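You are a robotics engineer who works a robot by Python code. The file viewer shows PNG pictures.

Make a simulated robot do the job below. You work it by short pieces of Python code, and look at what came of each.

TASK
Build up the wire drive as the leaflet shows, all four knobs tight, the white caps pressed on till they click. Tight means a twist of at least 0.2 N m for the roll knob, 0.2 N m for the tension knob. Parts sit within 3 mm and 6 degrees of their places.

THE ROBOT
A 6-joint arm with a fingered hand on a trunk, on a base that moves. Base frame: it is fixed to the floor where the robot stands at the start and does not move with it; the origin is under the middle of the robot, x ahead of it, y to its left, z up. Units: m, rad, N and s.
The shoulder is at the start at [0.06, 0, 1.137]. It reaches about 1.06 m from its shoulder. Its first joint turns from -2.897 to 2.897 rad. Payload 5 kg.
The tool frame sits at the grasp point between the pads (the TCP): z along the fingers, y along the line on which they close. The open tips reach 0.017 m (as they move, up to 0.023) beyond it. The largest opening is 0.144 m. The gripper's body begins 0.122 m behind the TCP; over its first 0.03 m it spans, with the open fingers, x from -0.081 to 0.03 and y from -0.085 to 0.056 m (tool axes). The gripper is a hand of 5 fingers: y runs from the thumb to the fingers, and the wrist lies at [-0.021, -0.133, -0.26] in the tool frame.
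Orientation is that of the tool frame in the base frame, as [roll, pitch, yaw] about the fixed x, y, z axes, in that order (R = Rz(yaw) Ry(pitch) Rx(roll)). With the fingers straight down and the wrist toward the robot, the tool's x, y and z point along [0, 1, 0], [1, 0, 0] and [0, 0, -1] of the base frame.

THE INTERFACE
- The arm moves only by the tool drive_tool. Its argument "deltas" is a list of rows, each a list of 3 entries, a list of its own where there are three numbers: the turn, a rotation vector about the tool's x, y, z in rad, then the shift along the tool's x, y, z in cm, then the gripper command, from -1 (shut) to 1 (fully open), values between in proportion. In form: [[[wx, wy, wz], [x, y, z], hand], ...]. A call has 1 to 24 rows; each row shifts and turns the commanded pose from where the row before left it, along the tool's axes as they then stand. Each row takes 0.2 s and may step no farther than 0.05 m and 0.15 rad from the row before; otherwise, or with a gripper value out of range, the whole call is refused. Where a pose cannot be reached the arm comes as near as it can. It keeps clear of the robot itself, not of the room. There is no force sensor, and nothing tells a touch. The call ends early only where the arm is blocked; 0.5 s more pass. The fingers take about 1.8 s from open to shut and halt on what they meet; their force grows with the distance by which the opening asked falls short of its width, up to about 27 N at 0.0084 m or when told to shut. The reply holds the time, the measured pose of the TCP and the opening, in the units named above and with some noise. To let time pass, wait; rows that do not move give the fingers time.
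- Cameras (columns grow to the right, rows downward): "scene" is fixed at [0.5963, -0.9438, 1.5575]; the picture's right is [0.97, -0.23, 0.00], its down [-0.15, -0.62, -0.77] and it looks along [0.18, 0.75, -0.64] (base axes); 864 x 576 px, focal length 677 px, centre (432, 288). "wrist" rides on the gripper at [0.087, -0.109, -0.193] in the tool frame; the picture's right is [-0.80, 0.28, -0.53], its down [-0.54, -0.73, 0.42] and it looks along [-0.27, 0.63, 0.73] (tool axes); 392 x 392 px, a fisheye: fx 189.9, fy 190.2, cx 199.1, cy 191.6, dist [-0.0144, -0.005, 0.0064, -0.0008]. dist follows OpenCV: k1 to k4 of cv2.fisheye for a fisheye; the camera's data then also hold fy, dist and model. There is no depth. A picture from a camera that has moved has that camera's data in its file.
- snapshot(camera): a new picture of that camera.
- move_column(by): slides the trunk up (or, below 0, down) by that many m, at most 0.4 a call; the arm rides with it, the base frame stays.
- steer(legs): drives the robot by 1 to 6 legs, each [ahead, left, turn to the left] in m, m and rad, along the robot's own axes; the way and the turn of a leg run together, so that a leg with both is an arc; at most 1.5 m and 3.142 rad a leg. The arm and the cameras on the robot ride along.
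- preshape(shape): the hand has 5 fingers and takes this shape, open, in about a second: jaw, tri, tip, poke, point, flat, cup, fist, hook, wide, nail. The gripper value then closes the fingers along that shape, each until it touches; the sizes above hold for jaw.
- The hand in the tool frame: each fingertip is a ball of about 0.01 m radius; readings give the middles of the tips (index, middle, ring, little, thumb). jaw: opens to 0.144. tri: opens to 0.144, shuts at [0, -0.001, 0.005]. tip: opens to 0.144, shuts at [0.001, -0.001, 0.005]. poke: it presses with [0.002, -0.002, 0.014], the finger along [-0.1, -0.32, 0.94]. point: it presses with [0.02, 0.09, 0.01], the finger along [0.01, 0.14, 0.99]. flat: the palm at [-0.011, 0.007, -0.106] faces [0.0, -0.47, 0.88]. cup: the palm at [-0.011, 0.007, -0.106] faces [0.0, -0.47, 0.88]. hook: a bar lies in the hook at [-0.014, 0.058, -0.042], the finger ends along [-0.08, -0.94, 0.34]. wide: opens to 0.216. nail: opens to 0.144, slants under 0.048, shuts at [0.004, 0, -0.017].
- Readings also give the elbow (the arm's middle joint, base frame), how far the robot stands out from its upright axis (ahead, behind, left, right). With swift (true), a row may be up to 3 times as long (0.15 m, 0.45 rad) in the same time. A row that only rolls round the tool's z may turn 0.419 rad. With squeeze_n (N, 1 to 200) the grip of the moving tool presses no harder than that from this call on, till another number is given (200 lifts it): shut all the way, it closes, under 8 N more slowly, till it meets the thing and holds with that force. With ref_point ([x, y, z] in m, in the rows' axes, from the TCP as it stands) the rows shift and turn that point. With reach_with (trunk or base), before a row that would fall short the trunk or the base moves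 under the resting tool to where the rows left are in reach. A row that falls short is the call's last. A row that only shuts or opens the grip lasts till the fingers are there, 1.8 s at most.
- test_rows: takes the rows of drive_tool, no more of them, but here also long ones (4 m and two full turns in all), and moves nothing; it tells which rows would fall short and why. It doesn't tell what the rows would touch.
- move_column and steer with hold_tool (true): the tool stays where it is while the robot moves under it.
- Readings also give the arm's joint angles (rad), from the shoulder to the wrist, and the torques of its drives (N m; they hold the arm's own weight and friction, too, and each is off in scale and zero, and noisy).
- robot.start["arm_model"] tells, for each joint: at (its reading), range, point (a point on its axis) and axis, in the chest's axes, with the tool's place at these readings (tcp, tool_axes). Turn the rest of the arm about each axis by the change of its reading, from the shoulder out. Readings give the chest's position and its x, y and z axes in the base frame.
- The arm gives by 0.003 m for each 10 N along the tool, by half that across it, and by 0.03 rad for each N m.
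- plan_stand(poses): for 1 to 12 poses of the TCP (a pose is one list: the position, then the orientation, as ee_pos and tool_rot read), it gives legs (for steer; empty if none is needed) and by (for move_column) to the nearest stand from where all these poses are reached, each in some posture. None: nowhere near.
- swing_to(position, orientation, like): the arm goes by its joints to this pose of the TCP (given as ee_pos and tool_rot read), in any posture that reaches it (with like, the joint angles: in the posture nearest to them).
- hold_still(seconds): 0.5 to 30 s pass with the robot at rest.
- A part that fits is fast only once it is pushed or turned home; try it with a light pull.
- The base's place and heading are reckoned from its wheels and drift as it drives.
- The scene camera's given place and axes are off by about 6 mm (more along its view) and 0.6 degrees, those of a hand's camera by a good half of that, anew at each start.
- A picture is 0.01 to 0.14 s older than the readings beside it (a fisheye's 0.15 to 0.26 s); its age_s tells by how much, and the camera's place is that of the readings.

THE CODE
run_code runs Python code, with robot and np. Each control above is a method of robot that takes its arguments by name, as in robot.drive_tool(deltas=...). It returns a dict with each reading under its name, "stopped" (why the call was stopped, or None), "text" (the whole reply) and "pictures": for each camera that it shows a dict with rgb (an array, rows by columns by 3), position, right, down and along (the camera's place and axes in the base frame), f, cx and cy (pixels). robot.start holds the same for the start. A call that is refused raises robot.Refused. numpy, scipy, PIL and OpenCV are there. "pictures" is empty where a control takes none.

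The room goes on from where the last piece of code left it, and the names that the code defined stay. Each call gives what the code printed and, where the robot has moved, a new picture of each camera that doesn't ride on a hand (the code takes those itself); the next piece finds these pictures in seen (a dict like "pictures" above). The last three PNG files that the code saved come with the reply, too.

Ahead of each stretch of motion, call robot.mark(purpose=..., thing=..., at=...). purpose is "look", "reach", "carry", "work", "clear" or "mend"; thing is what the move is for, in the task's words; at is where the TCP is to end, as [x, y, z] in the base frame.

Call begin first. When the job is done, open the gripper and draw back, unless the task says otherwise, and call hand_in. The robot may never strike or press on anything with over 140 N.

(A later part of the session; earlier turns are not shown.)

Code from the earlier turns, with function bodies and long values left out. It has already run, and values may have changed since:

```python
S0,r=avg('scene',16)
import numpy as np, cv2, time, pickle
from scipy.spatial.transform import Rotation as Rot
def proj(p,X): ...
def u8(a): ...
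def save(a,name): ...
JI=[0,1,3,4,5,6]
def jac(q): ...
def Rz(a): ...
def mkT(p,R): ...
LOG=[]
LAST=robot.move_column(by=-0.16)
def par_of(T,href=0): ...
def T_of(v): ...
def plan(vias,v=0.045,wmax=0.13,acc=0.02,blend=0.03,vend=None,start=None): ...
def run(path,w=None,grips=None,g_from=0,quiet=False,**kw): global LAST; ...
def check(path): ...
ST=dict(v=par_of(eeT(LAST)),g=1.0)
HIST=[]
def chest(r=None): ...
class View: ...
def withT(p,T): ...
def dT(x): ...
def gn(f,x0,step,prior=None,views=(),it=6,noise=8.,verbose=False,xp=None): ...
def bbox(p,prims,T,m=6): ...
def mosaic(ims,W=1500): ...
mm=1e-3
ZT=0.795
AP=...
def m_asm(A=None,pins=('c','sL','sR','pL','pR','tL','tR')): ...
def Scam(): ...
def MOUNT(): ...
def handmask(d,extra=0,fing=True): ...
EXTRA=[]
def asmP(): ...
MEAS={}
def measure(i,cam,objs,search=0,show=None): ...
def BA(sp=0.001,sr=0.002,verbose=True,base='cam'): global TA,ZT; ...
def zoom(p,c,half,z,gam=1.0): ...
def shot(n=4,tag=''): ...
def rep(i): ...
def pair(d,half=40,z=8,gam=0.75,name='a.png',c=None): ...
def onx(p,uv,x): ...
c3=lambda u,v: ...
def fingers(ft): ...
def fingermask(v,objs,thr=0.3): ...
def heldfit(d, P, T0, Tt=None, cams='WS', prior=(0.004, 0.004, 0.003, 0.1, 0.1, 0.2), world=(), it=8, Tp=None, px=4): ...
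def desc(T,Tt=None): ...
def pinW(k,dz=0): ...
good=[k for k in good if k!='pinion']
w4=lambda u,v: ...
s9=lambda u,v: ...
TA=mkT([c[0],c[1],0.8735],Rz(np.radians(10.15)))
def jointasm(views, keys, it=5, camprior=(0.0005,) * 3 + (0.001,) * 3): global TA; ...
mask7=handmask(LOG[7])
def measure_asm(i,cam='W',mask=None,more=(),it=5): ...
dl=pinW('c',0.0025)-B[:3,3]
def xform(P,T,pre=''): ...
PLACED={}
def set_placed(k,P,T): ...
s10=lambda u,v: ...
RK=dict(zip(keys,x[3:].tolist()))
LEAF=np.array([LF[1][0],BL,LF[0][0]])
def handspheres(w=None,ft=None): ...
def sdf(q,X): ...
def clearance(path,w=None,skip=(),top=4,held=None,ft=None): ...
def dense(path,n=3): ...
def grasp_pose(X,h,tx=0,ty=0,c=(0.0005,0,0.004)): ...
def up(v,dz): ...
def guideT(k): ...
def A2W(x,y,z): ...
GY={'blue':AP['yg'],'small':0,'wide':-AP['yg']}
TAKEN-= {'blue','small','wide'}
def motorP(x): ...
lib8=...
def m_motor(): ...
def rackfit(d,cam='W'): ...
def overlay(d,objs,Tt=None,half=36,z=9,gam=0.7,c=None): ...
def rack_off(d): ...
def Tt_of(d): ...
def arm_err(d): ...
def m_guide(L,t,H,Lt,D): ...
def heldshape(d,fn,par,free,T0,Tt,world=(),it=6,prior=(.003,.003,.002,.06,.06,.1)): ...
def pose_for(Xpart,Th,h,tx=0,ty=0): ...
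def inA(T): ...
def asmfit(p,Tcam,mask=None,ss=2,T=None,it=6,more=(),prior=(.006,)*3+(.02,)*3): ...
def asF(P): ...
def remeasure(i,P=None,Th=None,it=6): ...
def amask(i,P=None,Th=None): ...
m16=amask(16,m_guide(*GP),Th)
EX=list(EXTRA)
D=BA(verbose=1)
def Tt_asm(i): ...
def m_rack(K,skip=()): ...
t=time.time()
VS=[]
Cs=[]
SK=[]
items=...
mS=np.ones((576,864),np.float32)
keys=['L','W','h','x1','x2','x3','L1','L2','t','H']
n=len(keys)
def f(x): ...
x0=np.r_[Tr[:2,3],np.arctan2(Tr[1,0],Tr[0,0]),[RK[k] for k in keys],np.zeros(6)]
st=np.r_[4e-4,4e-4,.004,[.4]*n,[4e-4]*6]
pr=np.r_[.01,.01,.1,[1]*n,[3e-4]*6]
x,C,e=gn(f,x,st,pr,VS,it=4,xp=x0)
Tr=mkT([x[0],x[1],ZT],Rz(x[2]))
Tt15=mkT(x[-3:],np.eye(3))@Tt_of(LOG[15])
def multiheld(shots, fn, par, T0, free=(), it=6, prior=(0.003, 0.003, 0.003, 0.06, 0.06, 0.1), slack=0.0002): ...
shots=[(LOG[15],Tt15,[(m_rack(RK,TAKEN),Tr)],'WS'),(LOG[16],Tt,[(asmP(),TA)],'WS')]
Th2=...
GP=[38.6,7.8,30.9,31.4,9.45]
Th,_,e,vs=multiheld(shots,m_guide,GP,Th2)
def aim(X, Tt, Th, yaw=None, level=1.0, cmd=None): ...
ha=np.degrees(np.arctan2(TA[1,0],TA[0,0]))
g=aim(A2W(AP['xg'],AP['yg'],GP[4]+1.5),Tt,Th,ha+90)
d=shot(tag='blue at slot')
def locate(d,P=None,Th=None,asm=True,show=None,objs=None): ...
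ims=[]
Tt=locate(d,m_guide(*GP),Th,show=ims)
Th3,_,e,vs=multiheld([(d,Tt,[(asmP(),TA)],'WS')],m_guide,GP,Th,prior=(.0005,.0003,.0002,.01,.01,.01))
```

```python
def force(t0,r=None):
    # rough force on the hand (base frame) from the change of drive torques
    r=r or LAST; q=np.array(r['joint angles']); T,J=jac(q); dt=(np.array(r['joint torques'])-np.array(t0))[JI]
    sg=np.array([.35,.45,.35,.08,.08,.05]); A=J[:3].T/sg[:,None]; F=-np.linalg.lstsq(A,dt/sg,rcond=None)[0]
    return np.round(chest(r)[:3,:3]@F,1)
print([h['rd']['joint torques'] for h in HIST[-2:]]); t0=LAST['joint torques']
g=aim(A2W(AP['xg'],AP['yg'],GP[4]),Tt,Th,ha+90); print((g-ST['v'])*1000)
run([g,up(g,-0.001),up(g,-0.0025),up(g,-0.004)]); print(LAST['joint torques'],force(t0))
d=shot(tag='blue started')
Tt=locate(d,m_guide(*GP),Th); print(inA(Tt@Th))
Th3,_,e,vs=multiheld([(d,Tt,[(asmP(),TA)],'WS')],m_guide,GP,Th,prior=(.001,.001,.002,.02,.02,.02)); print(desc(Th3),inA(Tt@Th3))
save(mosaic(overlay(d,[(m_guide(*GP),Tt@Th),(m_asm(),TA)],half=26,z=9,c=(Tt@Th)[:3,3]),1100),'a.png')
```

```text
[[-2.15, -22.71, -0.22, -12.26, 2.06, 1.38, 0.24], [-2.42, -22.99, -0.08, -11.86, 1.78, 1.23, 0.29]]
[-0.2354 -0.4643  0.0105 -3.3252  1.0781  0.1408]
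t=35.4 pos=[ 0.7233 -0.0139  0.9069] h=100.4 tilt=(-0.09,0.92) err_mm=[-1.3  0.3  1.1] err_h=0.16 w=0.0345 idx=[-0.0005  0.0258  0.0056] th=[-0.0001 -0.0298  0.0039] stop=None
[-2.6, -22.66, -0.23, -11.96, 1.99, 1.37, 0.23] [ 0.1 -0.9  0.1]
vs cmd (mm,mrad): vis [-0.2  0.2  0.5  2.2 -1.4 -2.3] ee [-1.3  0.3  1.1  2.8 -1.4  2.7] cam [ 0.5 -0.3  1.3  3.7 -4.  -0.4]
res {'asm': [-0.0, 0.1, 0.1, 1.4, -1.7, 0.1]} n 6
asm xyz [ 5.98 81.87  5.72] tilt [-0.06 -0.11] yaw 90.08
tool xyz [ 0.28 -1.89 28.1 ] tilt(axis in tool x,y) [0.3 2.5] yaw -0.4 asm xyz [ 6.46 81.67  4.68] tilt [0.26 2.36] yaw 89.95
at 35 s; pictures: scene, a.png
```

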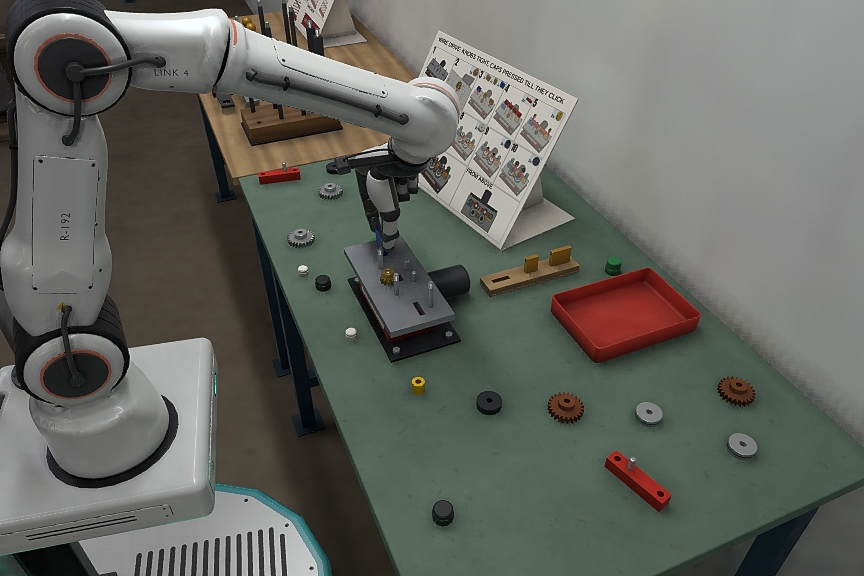

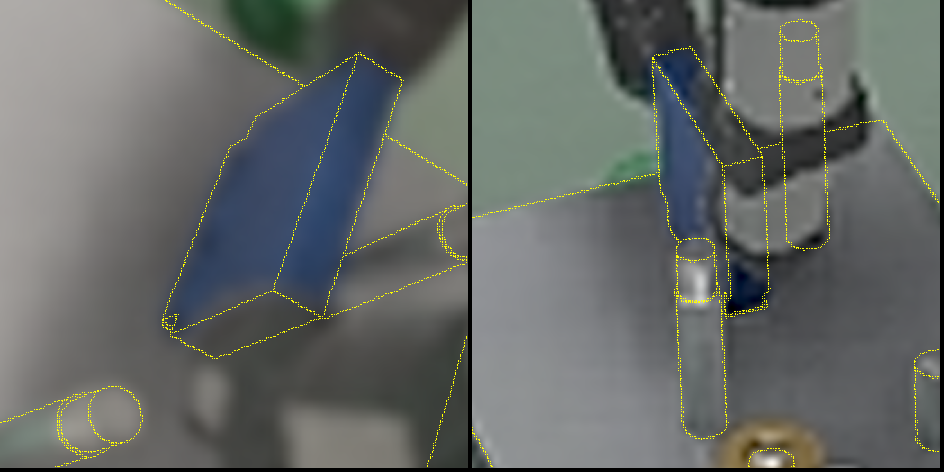

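```python
t0=LAST['joint torques']; p0=ST['v']
run(plan([up(p0,-0.007)],v=0.003,acc=0.003)); print(force(t0))
d=shot(tag='blue seated')
robot.mark(purpose='clear',thing='blue guide',at=(p0[:3]+[0,0,0.05]).tolist())
run([ST['v'].copy()],w=0.047)
d2=shot(tag='blue released')
Tt=locate(d,m_guide(*GP),Th); print(inA(Tt@Th))
Tg=TA@mkT([AP['xg']*mm,AP['yg']*mm,0],Rz(np.pi/2))
save(mosaic(overlay(d2,[(m_guide(*GP)[:1],Tg),(m_asm(),TA)],Tt=Tt,half=26,z=9,c=Tg[:3,3]+[0,0,.01]),1100),'a.png')
```

```text
t=36.1 pos=[ 0.7237 -0.0139  0.902 ] h=100.4 tilt=(-0.09,0.92) err_mm=[-0.9  0.3  3.2] err_h=0.16 w=0.0345 idx=[-0.0004  0.0263  0.0047] th=[-0.0001 -0.0298  0.0039] stop=None
[ 0.9 -0.2  2.1]
t=37.6 pos=[ 0.7238 -0.0125  0.9004] h=100.4 tilt=(-0.09,0.92) err_mm=[-0.8  1.7  1.6] err_h=0.16 w=0.0481 idx=[0.0003 0.0335 0.0066] th=[ 0.0001 -0.0355  0.0036] stop=None
vs cmd (mm,mrad): vis [-0.7  0.4  2.2  2.4 -1.7 -1.4] ee [-0.9  0.3  3.2  2.8 -1.4  2.7] cam [ 0.1  0.3  3.8  3.9 -2.5  0.6]
res {'asm': [0.0, 0.0, 0.1, 0.3, -3.3, 0.0]} n 6
asm xyz [ 5.35 82.21  0.62] tilt [-0.01 -0.13] yaw 90.10
at 38 s; pictures: scene, a.png
```

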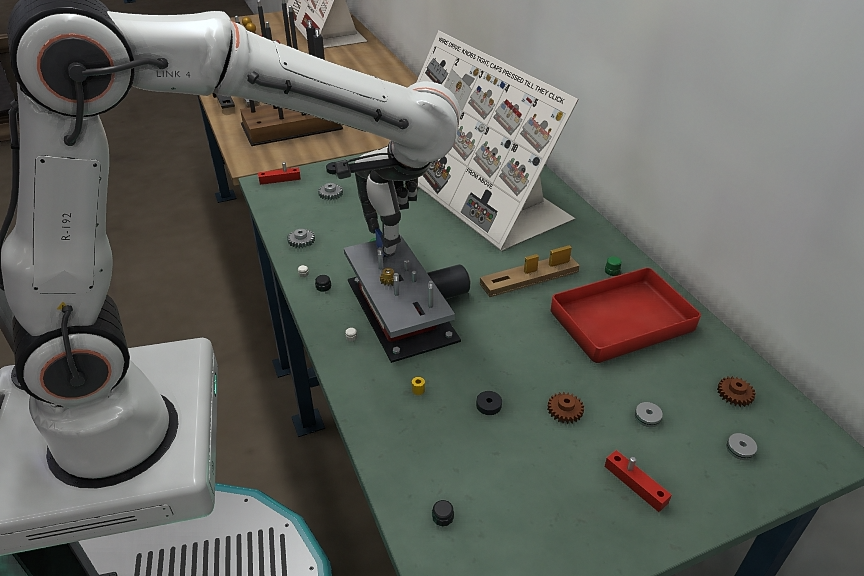

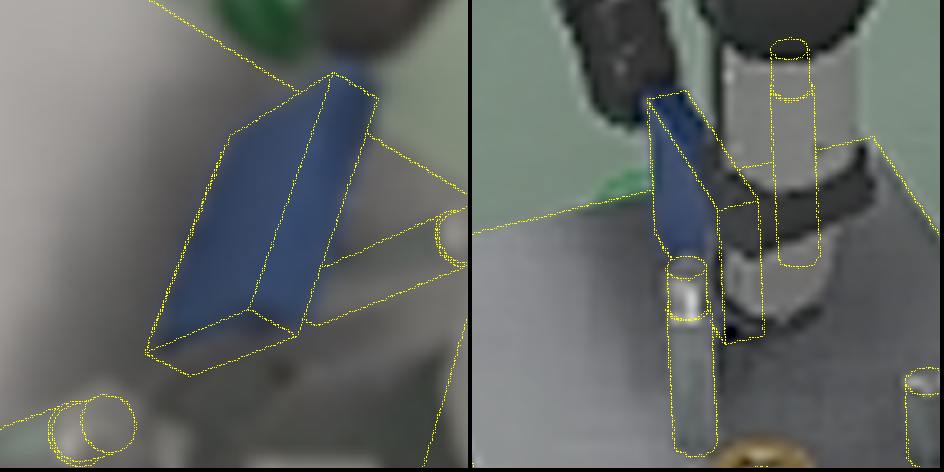

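```python
set_placed('blue',m_guide(*GP)[:1],mkT([AP['xg']*mm,AP['yg']*mm,0],Rz(np.pi/2)))
hr=np.degrees(np.arctan2(Tr[1,0],Tr[0,0]))
g=grasp_pose(guideT('small')[:3,3]+[0,0,25*mm],hr,0,0,c=(0.0005,0,0.004)); p0=ST['v']
path=plan([up(p0,0.075),up(g,0.10),up(g,0.026)],blend=[0.03,0.05],v=0.04,acc=0.012,vend=0.005)
print(len(path),clearance(dense(path),w=0.047),clearance([g],w=0.029,skip=('small',)))
robot.mark(purpose='reach',thing='small brass guide',at=g[:3].tolist())
run(path,w=0.029,g_from=5)
d=shot(tag='over small')
def rack_locate(d,P=None,Th=None):
    # tool pose from the rack as the hand camera sees it
    i=[j for j,x in enumerate(LOG) if x is d][0]; Tc=T_of(d['cmd'])@MOUNT(); R_=m_rack(RK,TAKEN); p=d['W']
    v=View(p,bbox(withT(p,Tc),R_,Tr,8),ss=3,mask=amask(i,P,Th)); C=np.linalg.inv(Tc); v.near([(R_,C@Tr)],5)
    f=lambda x:v.resid([(R_,C@mkT(-x,np.eye(3))@Tr),(m_motor()+m_asm()[:1],C@TA)])
    x,_,e=gn(f,np.zeros(3),[4e-4]*3,[3e-4]*3,[v],it=3); v.local=True
    x,_,e=gn(f,x,[4e-4]*3,[3e-4]*3,[v],it=4,xp=np.zeros(3)); print('arm err by rack',x*1000,e)
    d['Tw']=mkT(x,np.eye(3))@Tc; return Tt_of(d)
Tt=rack_locate(d)
def checkplaced(d,P,T,par=(.002,.002,.003,.02,.02,.02),cam='S'):
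    Tc=Scam() if cam=='S' else d['Tw']; C=np.linalg.inv(Tc); v=View(d[cam],bbox(withT(d[cam],Tc),P,T,8),ss=4); v.near([(P,C@T)],4)
    oth=[q for q in asmP() if not any(q[2:]==r[2:] for r in xform(P,np.linalg.inv(TA)@T))]
    x,_,e=gn(lambda x:v.resid([(P,C@T@mkT([0,0,x[0]],np.eye(3))),(m_asm()+m_motor(),C@TA)]),[0],[3e-4],[.003],[v],it=6); return x[0]*1000,v
dz,v=checkplaced(d,m_guide(*GP)[:1],TA@PLACED['blue'][1]); print('blue dz',dz)
save(mosaic(overlay(d,[(fingers(d['rd']['fingertips']),Tt),(m_rack(RK,TAKEN),Tr)],half=32,z=8)+[v.show(5)],1100),'a.png')
```

```text
19 [('blueg', 1.6, 'F_t0', 0), ('_tsL', 6.5, 'F_t1', 0), ('_sL', 7.1, 'F_t1', 0), ('plate', 9.8, 'F_tn', 0)] [('wide', 1.7, 'F_in', 0), ('rack', 13.3, 'F_tn', 0), ('table', 28.0, 'F_tn', 0), ('tray', 55.0, 'F_c', 0)]
t=41.8 pos=[ 0.9775 -0.0625  0.8758] h=9.8 tilt=(-0.02,0.06) err_mm=[-1.3  0.7  1.9] err_h=-0.19 w=0.0294 idx=[0.0002 0.024  0.0059] th=[ 0.0003 -0.026   0.0035] stop=None
arm err by rack [-1.9355 -0.7265 -0.093 ] 2.324528932571411
Traceback (most recent call last):
  File "code55", line 23, in <module>
    dz,v=checkplaced(d,m_guide(*GP)[:1],TA@PLACED['blue'][1]); print('blue dz',dz)
         ~~~~~~~~~~~^^^^^^^^^^^^^^^^^^^^^^^^^^^^^^^^^^^^^^^^^
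  File "code55", line 21, in checkplaced
    oth=[q for q in asmP() if not any(q[2:]==r[2:] for r in xform(P,np.linalg.inv(TA)@T))]
                                  ~~~^^^^^^^^^^^^^^^^^^^^^^^^^^^^^^^^^^^^^^^^^^^^^^^^^^^^
  File "code55", line 21, in <genexpr>
    oth=[q for q in asmP() if not any(q[2:]==r[2:] for r in xform(P,np.linalg.inv(TA)@T))]
                                      ^^^^^^^^^^^^
ValueError: The truth value of an array with more than one element is ambiguous. Use a.any() or a.all()
at 42 s; pictures: scene
```

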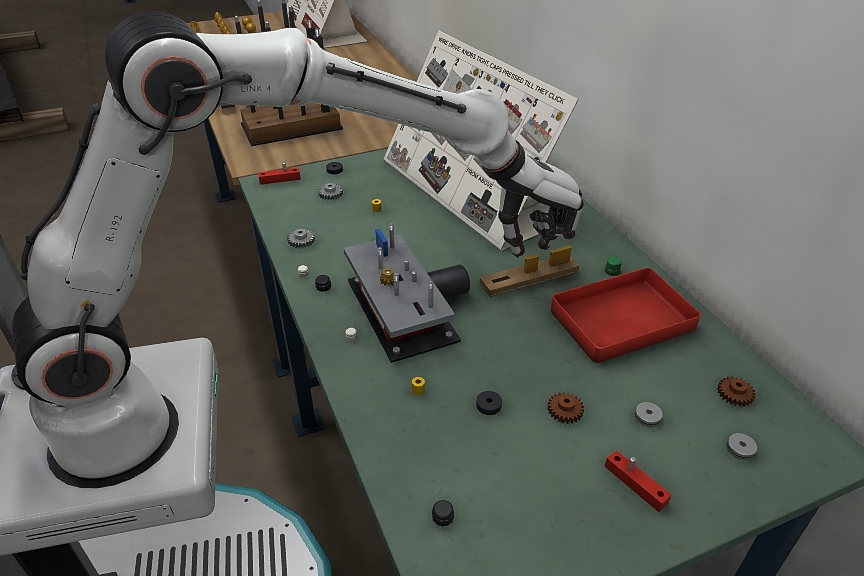

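```python
def checkplaced(d,key,cam='S',free=(2,)):
    P,T=PLACED[key]; T=TA@T; Tc=Scam() if cam=='S' else d['Tw']; C=np.linalg.inv(Tc); v=View(d[cam],bbox(withT(d[cam],Tc),P,T,8),ss=4); v.near([(P,C@T)],4)
    oth=m_asm()+m_motor()+[q for n,(P_,T_) in PLACED.items() if n!=key for q in xform(P_,T_,n)]
    def f(x):
        y=np.zeros(6); y[list(free)]=x; return v.resid([(P,C@T@dT(y)),(oth,C@TA)])
    x,_,e=gn(f,np.zeros(len(free)),[3e-4 if k<3 else .02 for k in free],[.003 if k<3 else .2 for k in free],[v],it=6); return np.round(x*1000,2),v
dz,v=checkplaced(d,'blue'); print('blue dz',dz)
save(mosaic(overlay(d,[(fingers(d['rd']['fingertips']),Tt),(m_rack(RK,TAKEN),Tr)],half=32,z=8)+[v.show(5)],1100),'a.png')
```

```text
blue dz [0.53]
at 42 s; pictures: a.png
```

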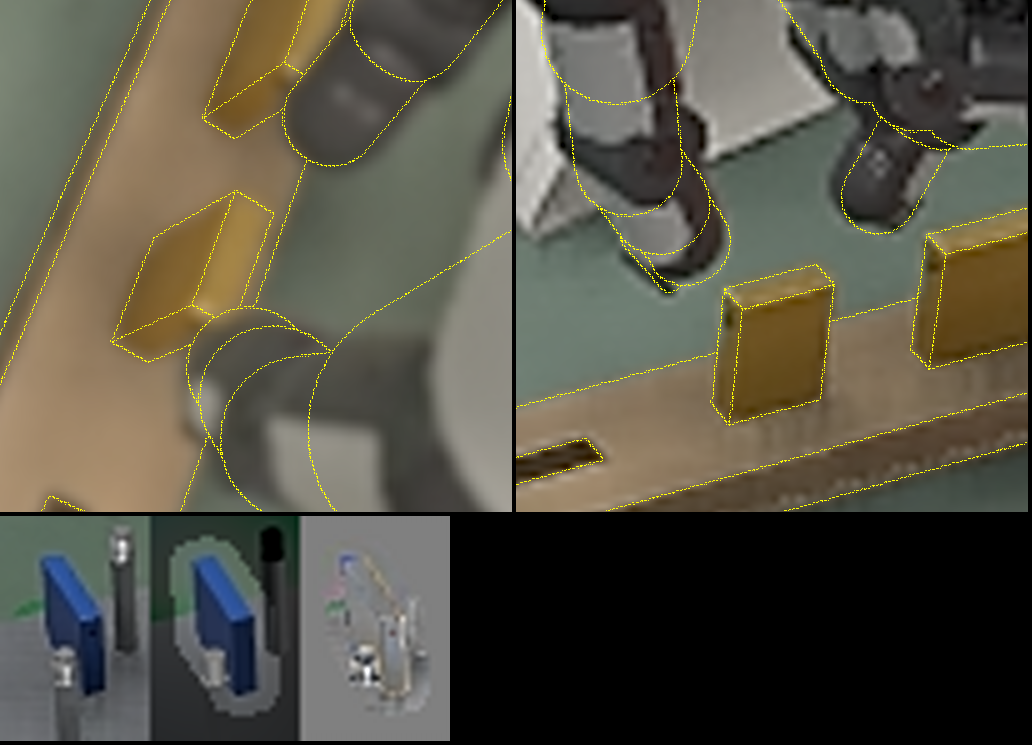

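```python
lib8=lib8.replace("I=ft[0]+[0.0003,0.0005,-0.0008]","I=ft[0]+[0.0005,-0.0005,-0.0015]").replace("[0.001,0.002,0.0032]),-0.0003]","[0.0,0.001,0.002]),-0.001]"); exec(lib8); open('lib8.py','w').write(lib8)
def pick_guide(k,d):
    global Th,dl
    X=guideT(k)[:3,3]+[0,0,25*mm]-arm_err(d)
    g=grasp_pose(X,hr,0,0,c=(0.0005,-0.0007,0.003))
    run(plan([up(g,0.019),g],v=0.012,acc=0.006,blend=0.005)); t0=LAST['joint torques']
    run([ST['v'].copy()],w=0,squeeze_n=14); print(force(t0))
    Th=np.linalg.inv(T_of(g))@mkT(X-[0,0,25*mm],Tr[:3,:3])
    robot.mark(purpose='carry',thing={'small':'small brass guide','wide':'wide brass guide'}[k],at=A2W(AP['xg'],GY[k],28).tolist())
    run(plan([up(ST['v'],0.035)],v=0.012,acc=0.004)); TAKEN.add(k)
    dl=shot(tag=k+' lifted')
pick_guide('small',d)
GPs=[22.9,7.8,31.3,15.4,9.45]
Ttl=rack_locate(dl,m_guide(*GPs),Th)
sh_l=(dl,Ttl,[(m_rack(RK,TAKEN),Tr)],'WS')
Th,par,e,vs=multiheld([sh_l],m_guide,GPs,Th); print(desc(Th,Ttl),e)
Th2,par,e,vs=multiheld([sh_l],m_guide,GPs,Th,(0,1,2,3,4)); print(desc(Th2,Ttl),par,e)
save(mosaic(overlay(dl,[(m_guide(*GPs),Ttl@Th)],half=28,z=9)+[v.show(4) for v in vs],1100),'a.png')
```

```text
t=43.2 pos=[ 0.9814 -0.0617  0.849 ] h=9.9 tilt=(-0.02,0.06) err_mm=[-0.   0.7  2. ] err_h=-0.08 w=0.0301 idx=[0.     0.0234 0.0049] th=[ 0.0003 -0.026   0.0035] stop=None
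t=44.6 pos=[ 0.9817 -0.062   0.8485] h=9.9 tilt=(-0.02,0.06) err_mm=[0.3 0.4 1.5] err_h=-0.08 w=0.0173 idx=[0.001  0.0181 0.0055] th=[-0.0001 -0.021   0.0036] stop=None
[ 0.5 -0.2 -1.6]
t=46.3 pos=[ 0.982  -0.0621  0.8827] h=9.9 tilt=(-0.02,0.06) err_mm=[0.6 0.3 0.7] err_h=-0.08 w=0.0178 idx=[0.001  0.0181 0.0055] th=[-0.0001 -0.021   0.0036] stop=None
arm err by rack [-1.4018 -0.9273 -1.3193] 2.077829122543335
tool xyz [ 1.27 -1.47 26.36] tilt(axis in tool x,y) [ 0.2 -0.2] yaw 0.2 | base [ 0.9784 -0.0623  0.8543] tilt [-0.2  0.1] yaw 10.1 3.4004404544830322
tool xyz [ 1.38 -1.33 26.35] tilt(axis in tool x,y) [-0.2  0.4] yaw 1.0 | base [ 0.9785 -0.0622  0.8543] tilt [ 0.4 -0.1] yaw 11.0 [22.503192243029964, 7.612965953440131, 31.263509271426788, 15.352147094903358, 9.44087280010604] 3.5784356594085693
at 46 s; pictures: scene, a.png
```

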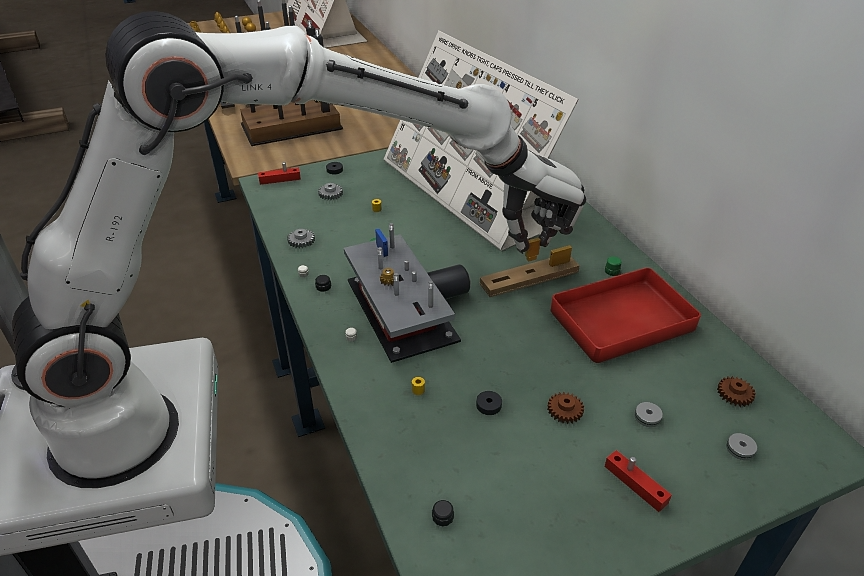

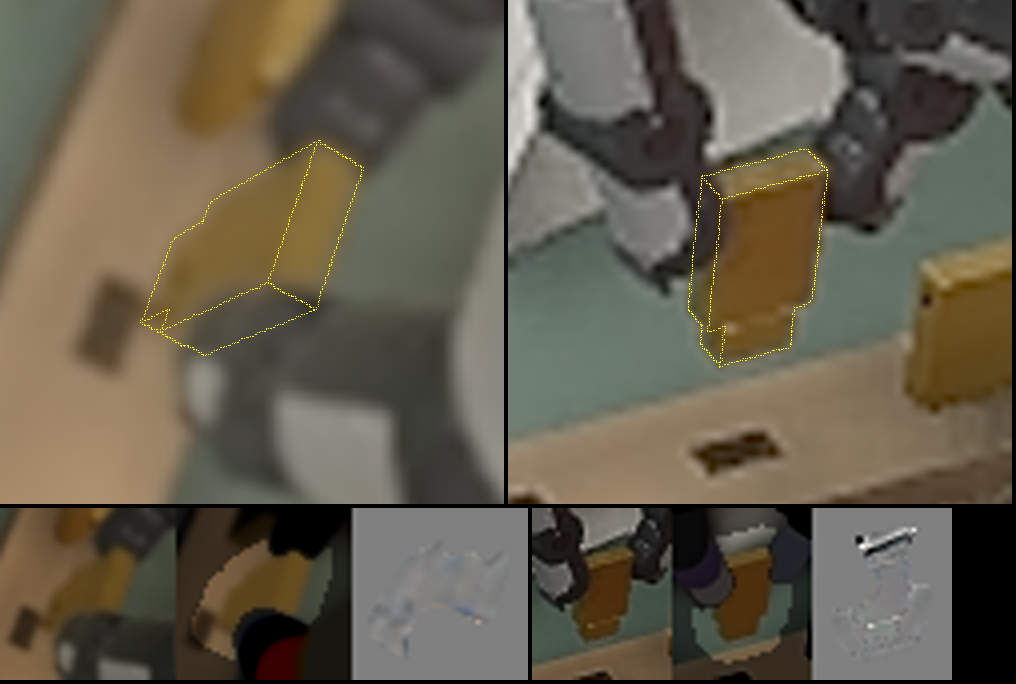

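```python
def goal(X,Th,yaw,href):
    return par_of(mkT(X,Rz(np.radians(yaw)))@np.linalg.inv(Th),np.radians(href))
def heldsph(Th,xs,zs,r=0.004): return [((Th@np.array([x*mm,0,z*mm,1]))[:3],r) for x in xs for z in zs]
g=goal(A2W(AP['xg'],0,9.45+12),Th,ha+90,100); p0=ST['v']
a_=up(p0,0.07); b_=g.copy(); b_[2]=0.975
path=plan([a_,b_,g],blend=[0.05,0.02],v=0.04,acc=0.012,vend=0.004)
print(len(path),clearance(dense(path),held=heldsph(Th,(-7,7),(-5.5,5,15,27)),ft=LAST['fingertips'])); print(check(path).split('\n')[0])
run(path)
d=shot(tag='small over slot'); ims=[]
Tt=locate(d,m_guide(*GPs),Th,show=ims); print(inA(Tt@Th))
Th2,par,e,vs=multiheld([sh_l,(d,Tt,[(asmP(),TA)],'WS')],m_guide,GPs,Th); print(desc(Th2),inA(Tt@Th2),e)
save(mosaic(overlay(d,[(m_guide(*GPs),Tt@Th2),(m_asm(),TA)],half=26,z=9,c=(Tt@Th)[:3,3])+ims+[v.show(3) for v in vs[2:]],1300),'a.png')
```

```text
18 [('pinhub', 7.5, 'held', 52), ('pinbody', 8.2, 'held', 54), ('plate', 12.0, 'held', 54), ('_c', 12.3, 'held', 53)]
every row is in reach
t=50.5 pos=[ 0.7385 -0.0948  0.9231] h=99.9 tilt=(0.03,0.46) err_mm=[-1.  -0.1  1.9] err_h=0.07 w=0.0178 idx=[0.001  0.0181 0.0055] th=[-0.0001 -0.021   0.0036] stop=None
vs cmd (mm,mrad): vis [-1.2  0.2  0.3  0.4 -0.1  1.7] ee [-1.  -0.1  1.9  1.2 -3.   5.2] cam [-0.1 -0.2  1.5  2.2 -3.8  2.7]
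res {'asm': [-0.0, 0.0, -0.0, -4.5, 1.5, -1.5]} n 8
asm xyz [ 4.96  0.3  21.65] tilt [ 0.1  -0.01] yaw 90.01
tool xyz [ 1.31 -1.41 26.33] tilt(axis in tool x,y) [0.5 0.2] yaw -0.5 asm xyz [ 4.91  0.36 21.68] tilt [-0.23  0.43] yaw 89.33 4.032567977905273
at 51 s; pictures: scene, a.png
```

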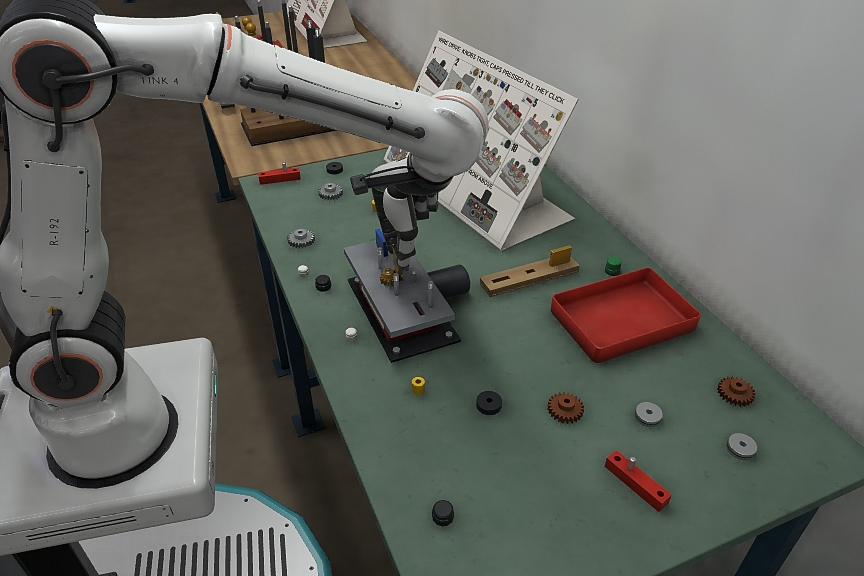

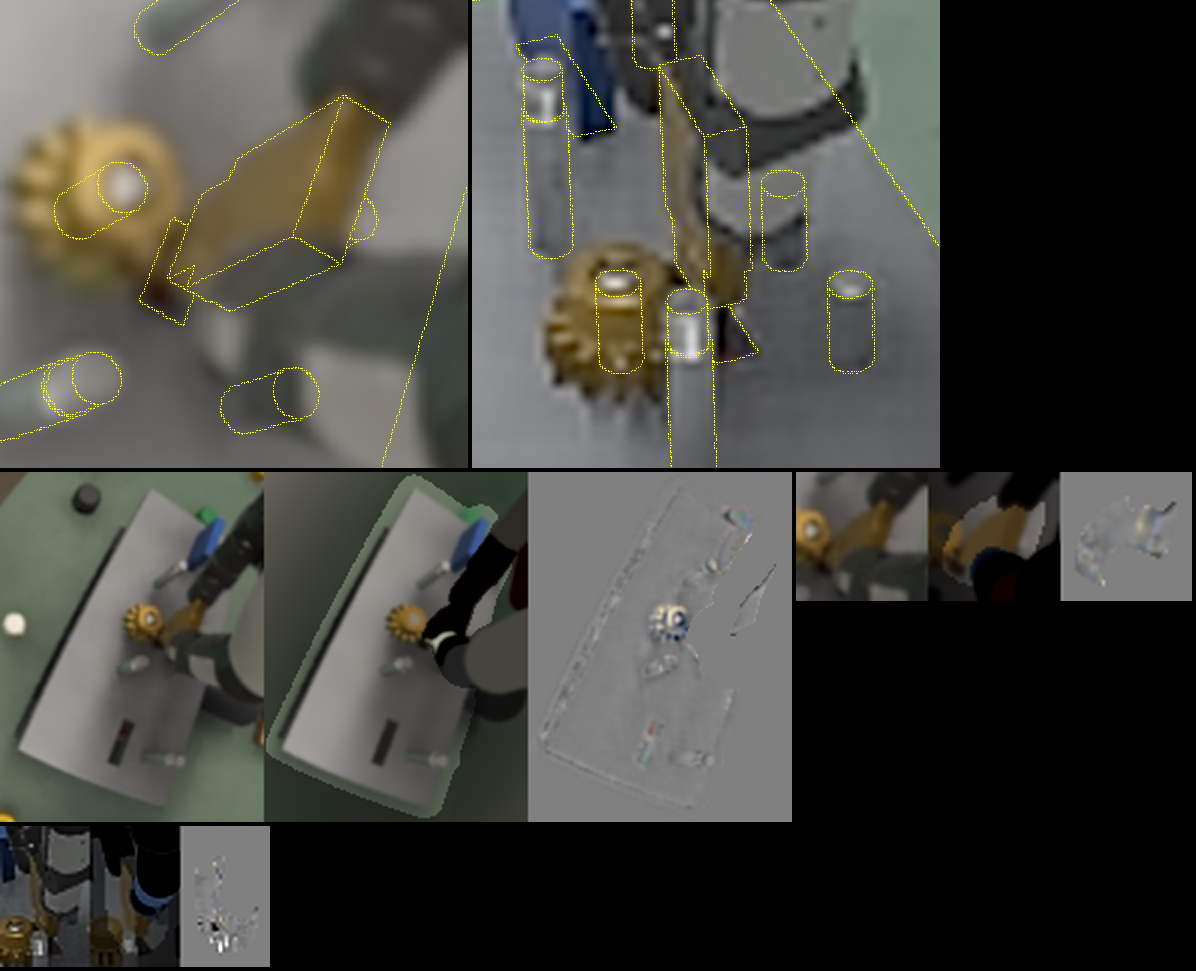

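```python
Th=Th2
g=aim(A2W(AP['xg'],0,9.45+1.5),Tt,Th,ha+89.7,level=0.5)
run(plan([up(g,0.009),g],v=0.005,acc=0.004,blend=0.001))
d=shot(tag='small at slot'); Tt=locate(d,m_guide(*GPs),Th); print(inA(Tt@Th), inA(Tt@Th@mkT([0,0,-GP[4]*mm],np.eye(3))))
Th3,par,e,vs=multiheld([(d,Tt,[(asmP(),TA)],'WS')],m_guide,GPs,Th,prior=(.0005,.0003,.0002,.01,.01,.01)); print(desc(Th3),inA(Tt@Th3))
```

```text
t=51.6 pos=[ 0.7414 -0.0958  0.911 ] h=99.9 tilt=(0.03,0.46) err_mm=[ 0.3 -1.   0.6] err_h=-0.28 w=0.0177 idx=[0.001  0.0181 0.0055] th=[-0.0001 -0.021   0.0036] stop=None
vs cmd (mm,mrad): vis [-0.3 -0.3  0.2 -3.9  1.2 -0.4] ee [ 0.3 -1.   0.6 -4.9  0.8  3.2] cam [-1.3 -0.3  0.2 -2.7 -0.8  1.9]
res {'asm': [-0.0, 0.1, 0.1, -0.4, -0.0, -0.9]} n 8
asm xyz [ 7.31 -0.8  10.96] tilt [-0.23  0.29] yaw 89.42 asm xyz [ 7.35 -0.85  1.51] tilt [-0.23  0.29] yaw 89.42
tool xyz [ 1.69 -1.05 26.44] tilt(axis in tool x,y) [1.2 0.7] yaw -0.7 asm xyz [ 6.93 -0.44 10.85] tilt [-0.93  0.76] yaw 89.21
at 52 s; pictures: scene
```

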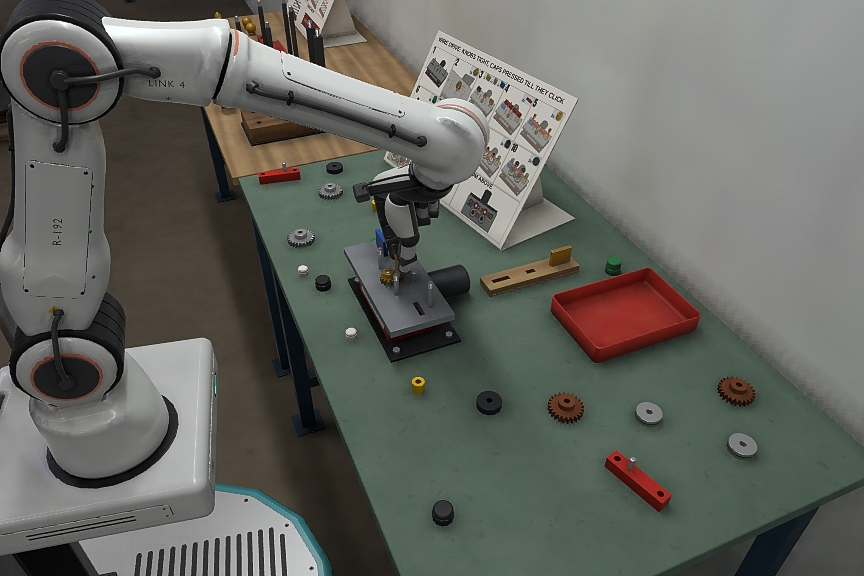

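```python
def shiftA(dx,dy,dz=0,v=None):
    o=(ST['v'] if v is None else v).copy(); o[:3]+=TA[:3,:3]@np.array([dx,dy,dz])*mm; return o
t0=LAST['joint torques']; g=shiftA(-0.55,0.5,-0.5)
run([g,up(g,-0.0015),up(g,-0.003),up(g,-0.005)]); print(force(t0))
d=shot(tag='small started'); Tt=locate(d,m_guide(*GPs),Th); print(inA(Tt@Th))
Th3,par,e,vs=multiheld([(d,Tt,[(asmP(),TA)],'WS')],m_guide,GPs,Th,prior=(.001,.001,.002,.02,.02,.02)); print(desc(Th3),inA(Tt@Th3))
save(mosaic(overlay(d,[(m_guide(*GPs),Tt@Th)],half=26,z=9,c=(Tt@Th)[:3,3]),1100),'a.png')
```

```text
t=52.9 pos=[ 0.7401 -0.095   0.9051] h=99.9 tilt=(0.03,0.46) err_mm=[-0.4 -0.6  0.2] err_h=-0.28 w=0.0174 idx=[0.001  0.0181 0.0055] th=[-0.0001 -0.021   0.0036] stop=None
[-0.3  0.5 -0.6]
vs cmd (mm,mrad): vis [ 0.3 -0.1 -0.  -4.   1.7 -1.1] ee [-0.4 -0.6  0.2 -4.9  0.8  3.2] cam [-0.4 -1.  -1.2 -4.6 -0.5  2.2]
res {'asm': [-0.1, 0.0, 0.0, -5.2, -0.2, -0.8]} n 8
asm xyz [ 7.42 -0.21  5.34] tilt [-0.27  0.32] yaw 89.41
tool xyz [ 1.1  -0.28 25.56] tilt(axis in tool x,y) [2.3 0.5] yaw -2.1 asm xyz [7.64 0.92 6.11] tilt [-2.06  0.55] yaw 87.79
at 53 s; pictures: scene, a.png
```

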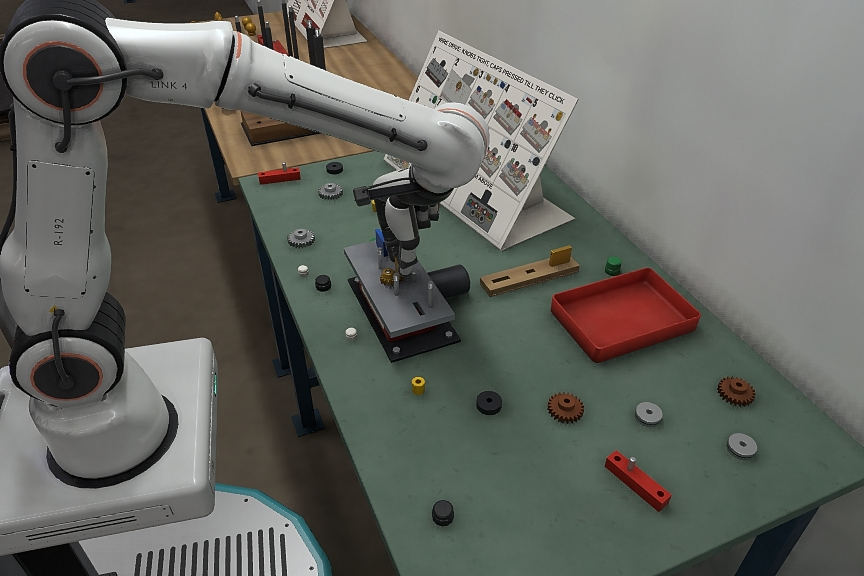

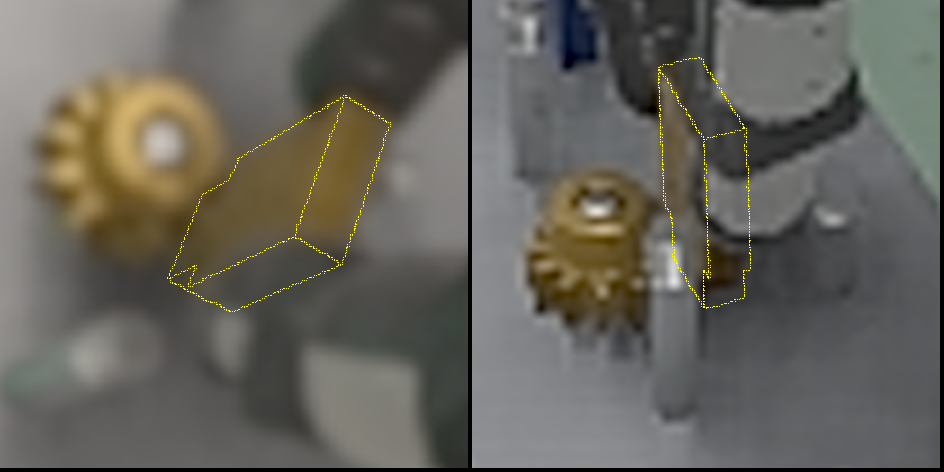

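```python
t0=LAST['joint torques']
run(plan([shiftA(-0.4,0,-6.5)],v=0.003,acc=0.003)); print(force(t0))
d=shot(tag='small seated'); p0=ST['v']
robot.mark(purpose='clear',thing='small brass guide',at=(p0[:3]+[0,0,0.06]).tolist())
run([ST['v'].copy()],w=0.030)
set_placed('small',m_guide(*GPs)[:1],mkT([AP['xg']*mm,0,0],Rz(np.pi/2)))
g=grasp_pose(guideT('wide')[:3,3]+[0,0,25*mm]+[0.0014,0.0008,0],hr,0,0,c=(0.0005,-0.0007,0.003))
path=plan([up(p0,0.07),up(g,0.09),up(g,0.026)],blend=[0.03,0.05],v=0.04,acc=0.012,vend=0.005)
print(len(path),clearance(dense(path),w=0.032),clearance([g],w=0.048,skip=('wide',)))
robot.mark(purpose='reach',thing='wide brass guide',at=g[:3].tolist())
run(path,w=0.048,g_from=5)
d=shot(tag='over wide'); Tt=rack_locate(d)
dz,v=checkplaced(d,'small'); print('small dz',dz)
save(mosaic(overlay(d,[(fingers(d['rd']['fingertips']),Tt),(m_rack(RK,TAKEN),Tr)],half=32,z=7)+[v.show(5)],1400),'a.png')
```

```text
t=53.8 pos=[ 0.7397 -0.0937  0.9006] h=99.8 tilt=(-0.09,0.29) err_mm=[-0.4  0.8  2.2] err_h=-0.34 w=0.0177 idx=[0.001  0.0181 0.0055] th=[-0.0001 -0.021   0.0036] stop=None
[-0.2 -0.7  5.2]
t=55.3 pos=[ 0.7397 -0.0939  0.8986] h=99.8 tilt=(0.02,0.29) err_mm=[-0.4  0.6  0.2] err_h=-0.34 w=0.0295 idx=[-0.0004  0.025   0.0062] th=[-0.0006 -0.0257  0.0052] stop=None
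18 [('smallg', 2.8, 'F_t0', 0), ('_pR', 6.2, 'F_t0', 0), ('_tsL', 6.4, 'F_i1', 0), ('_tsR', 7.1, 'F_t1', 0)] [('rack', 13.0, 'F_tn', 0), ('table', 27.5, 'F_tn', 0), ('tray', 54.4, 'F_c', 0), ('gknobR', 54.8, 'F_in', 0)]
t=59.4 pos=[ 1.0389 -0.0516  0.8736] h=10.0 tilt=(0.15,-0.11) err_mm=[0.2 0.5 0.7] err_h=0.03 w=0.0462 idx=[-0.0002  0.0338  0.0051] th=[-0.0001 -0.0346  0.0056] stop=None
arm err by rack [-1.0432 -1.8482 -0.7931] 2.1268818378448486
small dz [0.33]
at 59 s; pictures: scene, a.png
```

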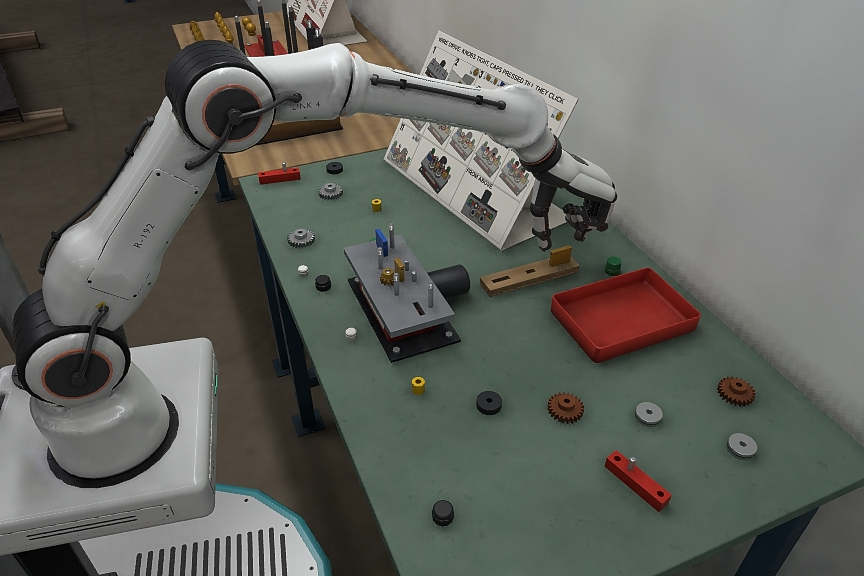

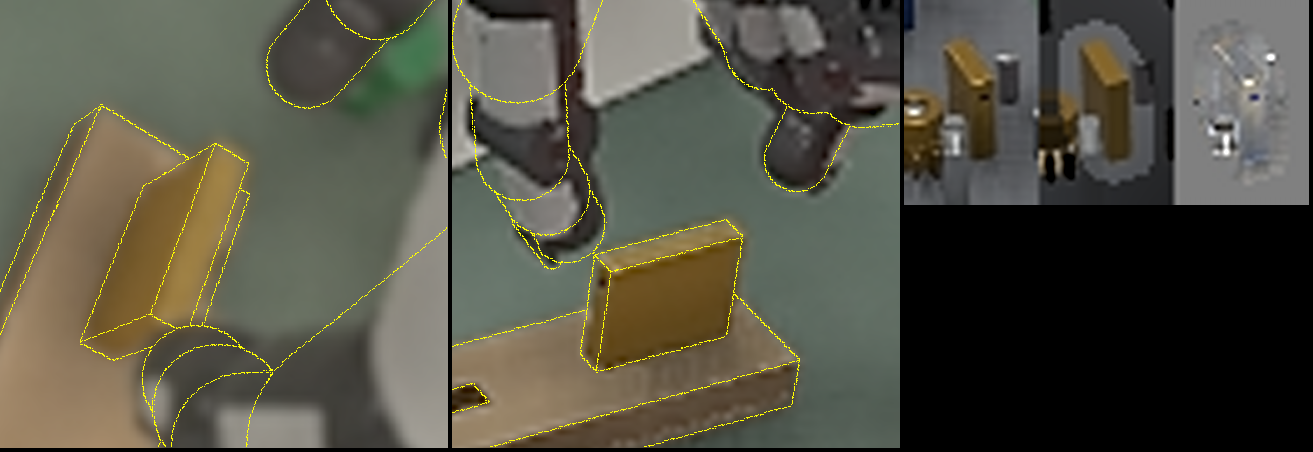

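```python
dw=d
pick_guide('wide',d)
Ttl=rack_locate(dl,m_guide(*GP),Th)
GP=[38.6,7.8,31.3,31.4,9.45]
sh_l=(dl,Ttl,[(m_rack(RK,TAKEN),Tr)],'WS')
Th,par,e,vs=multiheld([sh_l],m_guide,GP,Th); print(desc(Th,Ttl),e)
def leafview(d,W=1400,H=1000):
    e1=LEAF[0]-LEAF[1]; e2=LEAF[2]-LEAF[0]; u,v=np.meshgrid(np.linspace(0,1,W),np.linspace(1,0,H))
    X=LEAF[1]+u[...,None]*e1+v[...,None]*e2; uv=proj(withT(d['W'],d['Tw']),X).astype(np.float32)
    return u8(cv2.remap(d['W']['rgb'].astype(np.float32),uv[...,0],uv[...,1],cv2.INTER_CUBIC))
save(mosaic(overlay(dl,[(m_guide(*GP),Ttl@Th)],half=28,z=7),1100),'a.png'); save(np.vstack([leafview(LOG[12],1100,700),leafview(LOG[7],1100,700)]),'b.png')
```

```text
t=60.6 pos=[ 1.0399 -0.05    0.8463] h=10.0 tilt=(0.15,-0.11) err_mm=[ 1.6  1.1 -1.4] err_h=0.03 w=0.0462 idx=[-0.0002  0.0338  0.0051] th=[-0.0001 -0.0346  0.0056] stop=None
t=61.9 pos=[ 1.0397 -0.0501  0.8459] h=10.0 tilt=(0.15,-0.11) err_mm=[ 1.4  1.  -1.8] err_h=0.03 w=0.0362 idx=[0.0007 0.0273 0.005 ] th=[ 0.0003 -0.0264  0.0044] stop=None
[-0.3 -0.1 -0.9]
t=63.4 pos=[ 1.0387 -0.0514  0.8828] h=10.0 tilt=(0.15,-0.11) err_mm=[ 0.4 -0.3  0.1] err_h=0.03 w=0.0362 idx=[-0.0001  0.0288  0.0054] th=[ 0.0003 -0.0264  0.0044] stop=None
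arm err by rack [-2.3195 -1.8235 -3.1145] 1.9202828407287598
tool xyz [-0.46  2.09 25.58] tilt(axis in tool x,y) [-1.   0.1] yaw -1.0 | base [ 1.0382 -0.053   0.854 ] tilt [ 0.2 -1. ] yaw 8.9 2.839343547821045
at 63 s; pictures: scene, a.png, b.png
```

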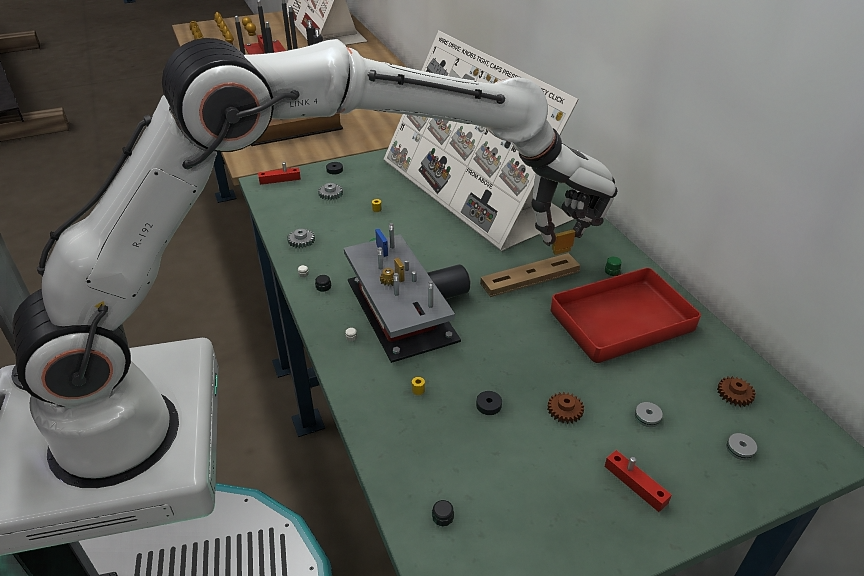

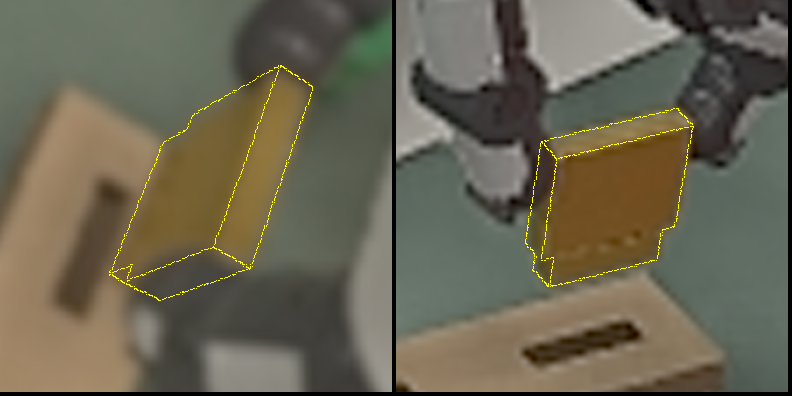

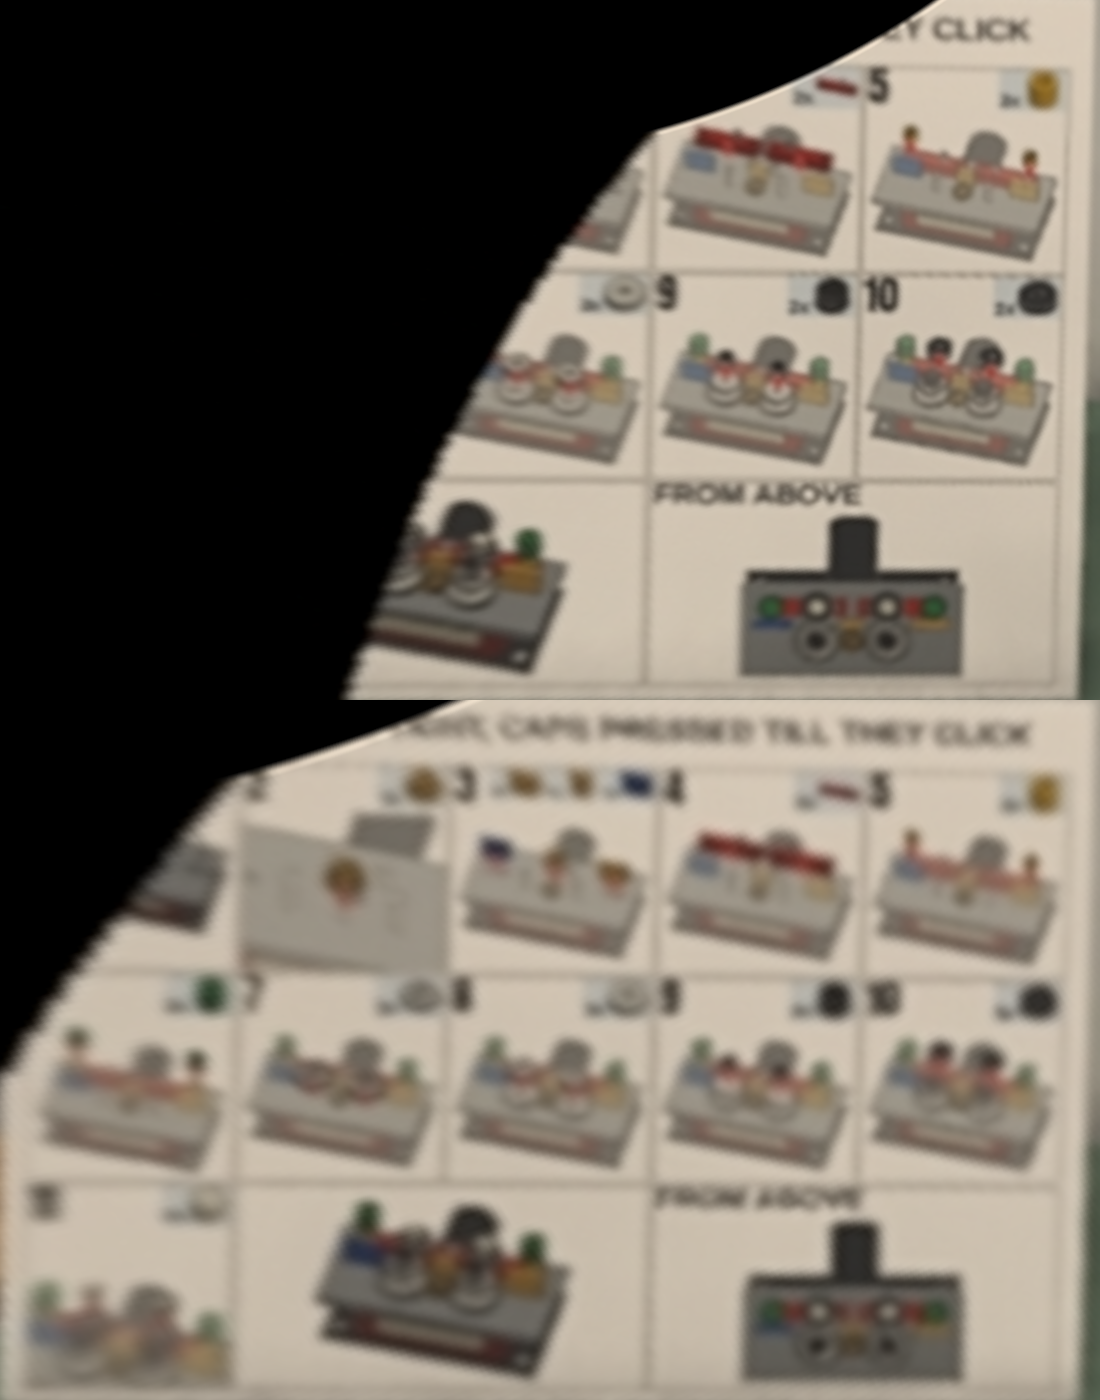

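```python
def rack_scene(d,sk,m=None):
    P=m_rack(RK,sk); C=np.linalg.inv(Scam()); v=View(d['S'],bbox(withT(S0,Scam()),P,Tr,7),ss=3,mask=m); v.near([(P,C@Tr)],4); v.local=True
    x,_,e=gn(lambda x:v.resid([(P,C@Tr@mkT([x[0],x[1],0],Rz(x[2])))]),np.zeros(3),[4e-4,4e-4,.004],[.003,.003,.02],[v],it=5); return x*1000
mS=np.ones((576,864),np.float32); mS[:254,540:590]=0
print(rack_scene(LOG[0],()),rack_scene(dw,('blue','small')),rack_scene(dl,('blue','small','wide'),mS))
for T_ in (T_of(dl['cmd']),Ttl):
    Th_,par,e,vs=multiheld([(dl,T_,[(m_rack(RK,TAKEN),Tr)],'WS')],m_guide,GP,Th); print(desc(Th_,T_),e)
save(zoom(dl['W'],(196,196),196,2,0.9)[0],'a.png')
```

```text
[ 0.2034 -0.0776  0.6375] [ 0.3788 -0.057  -2.0067] [1.6102 0.0623 0.5889]
tool xyz [-1.5   0.09 28.69] tilt(axis in tool x,y) [-1.6  0.2] yaw -0.8 | base [ 1.0387 -0.0526  0.854 ] tilt [ 0.5 -1.5] yaw 9.2 3.2039730548858643
tool xyz [-0.4   1.99 25.6 ] tilt(axis in tool x,y) [-1.1  0.6] yaw -0.8 | base [ 1.038 -0.053  0.854] tilt [ 0.8 -0.9] yaw 9.1 2.848691463470459
at 63 s; pictures: a.png
```

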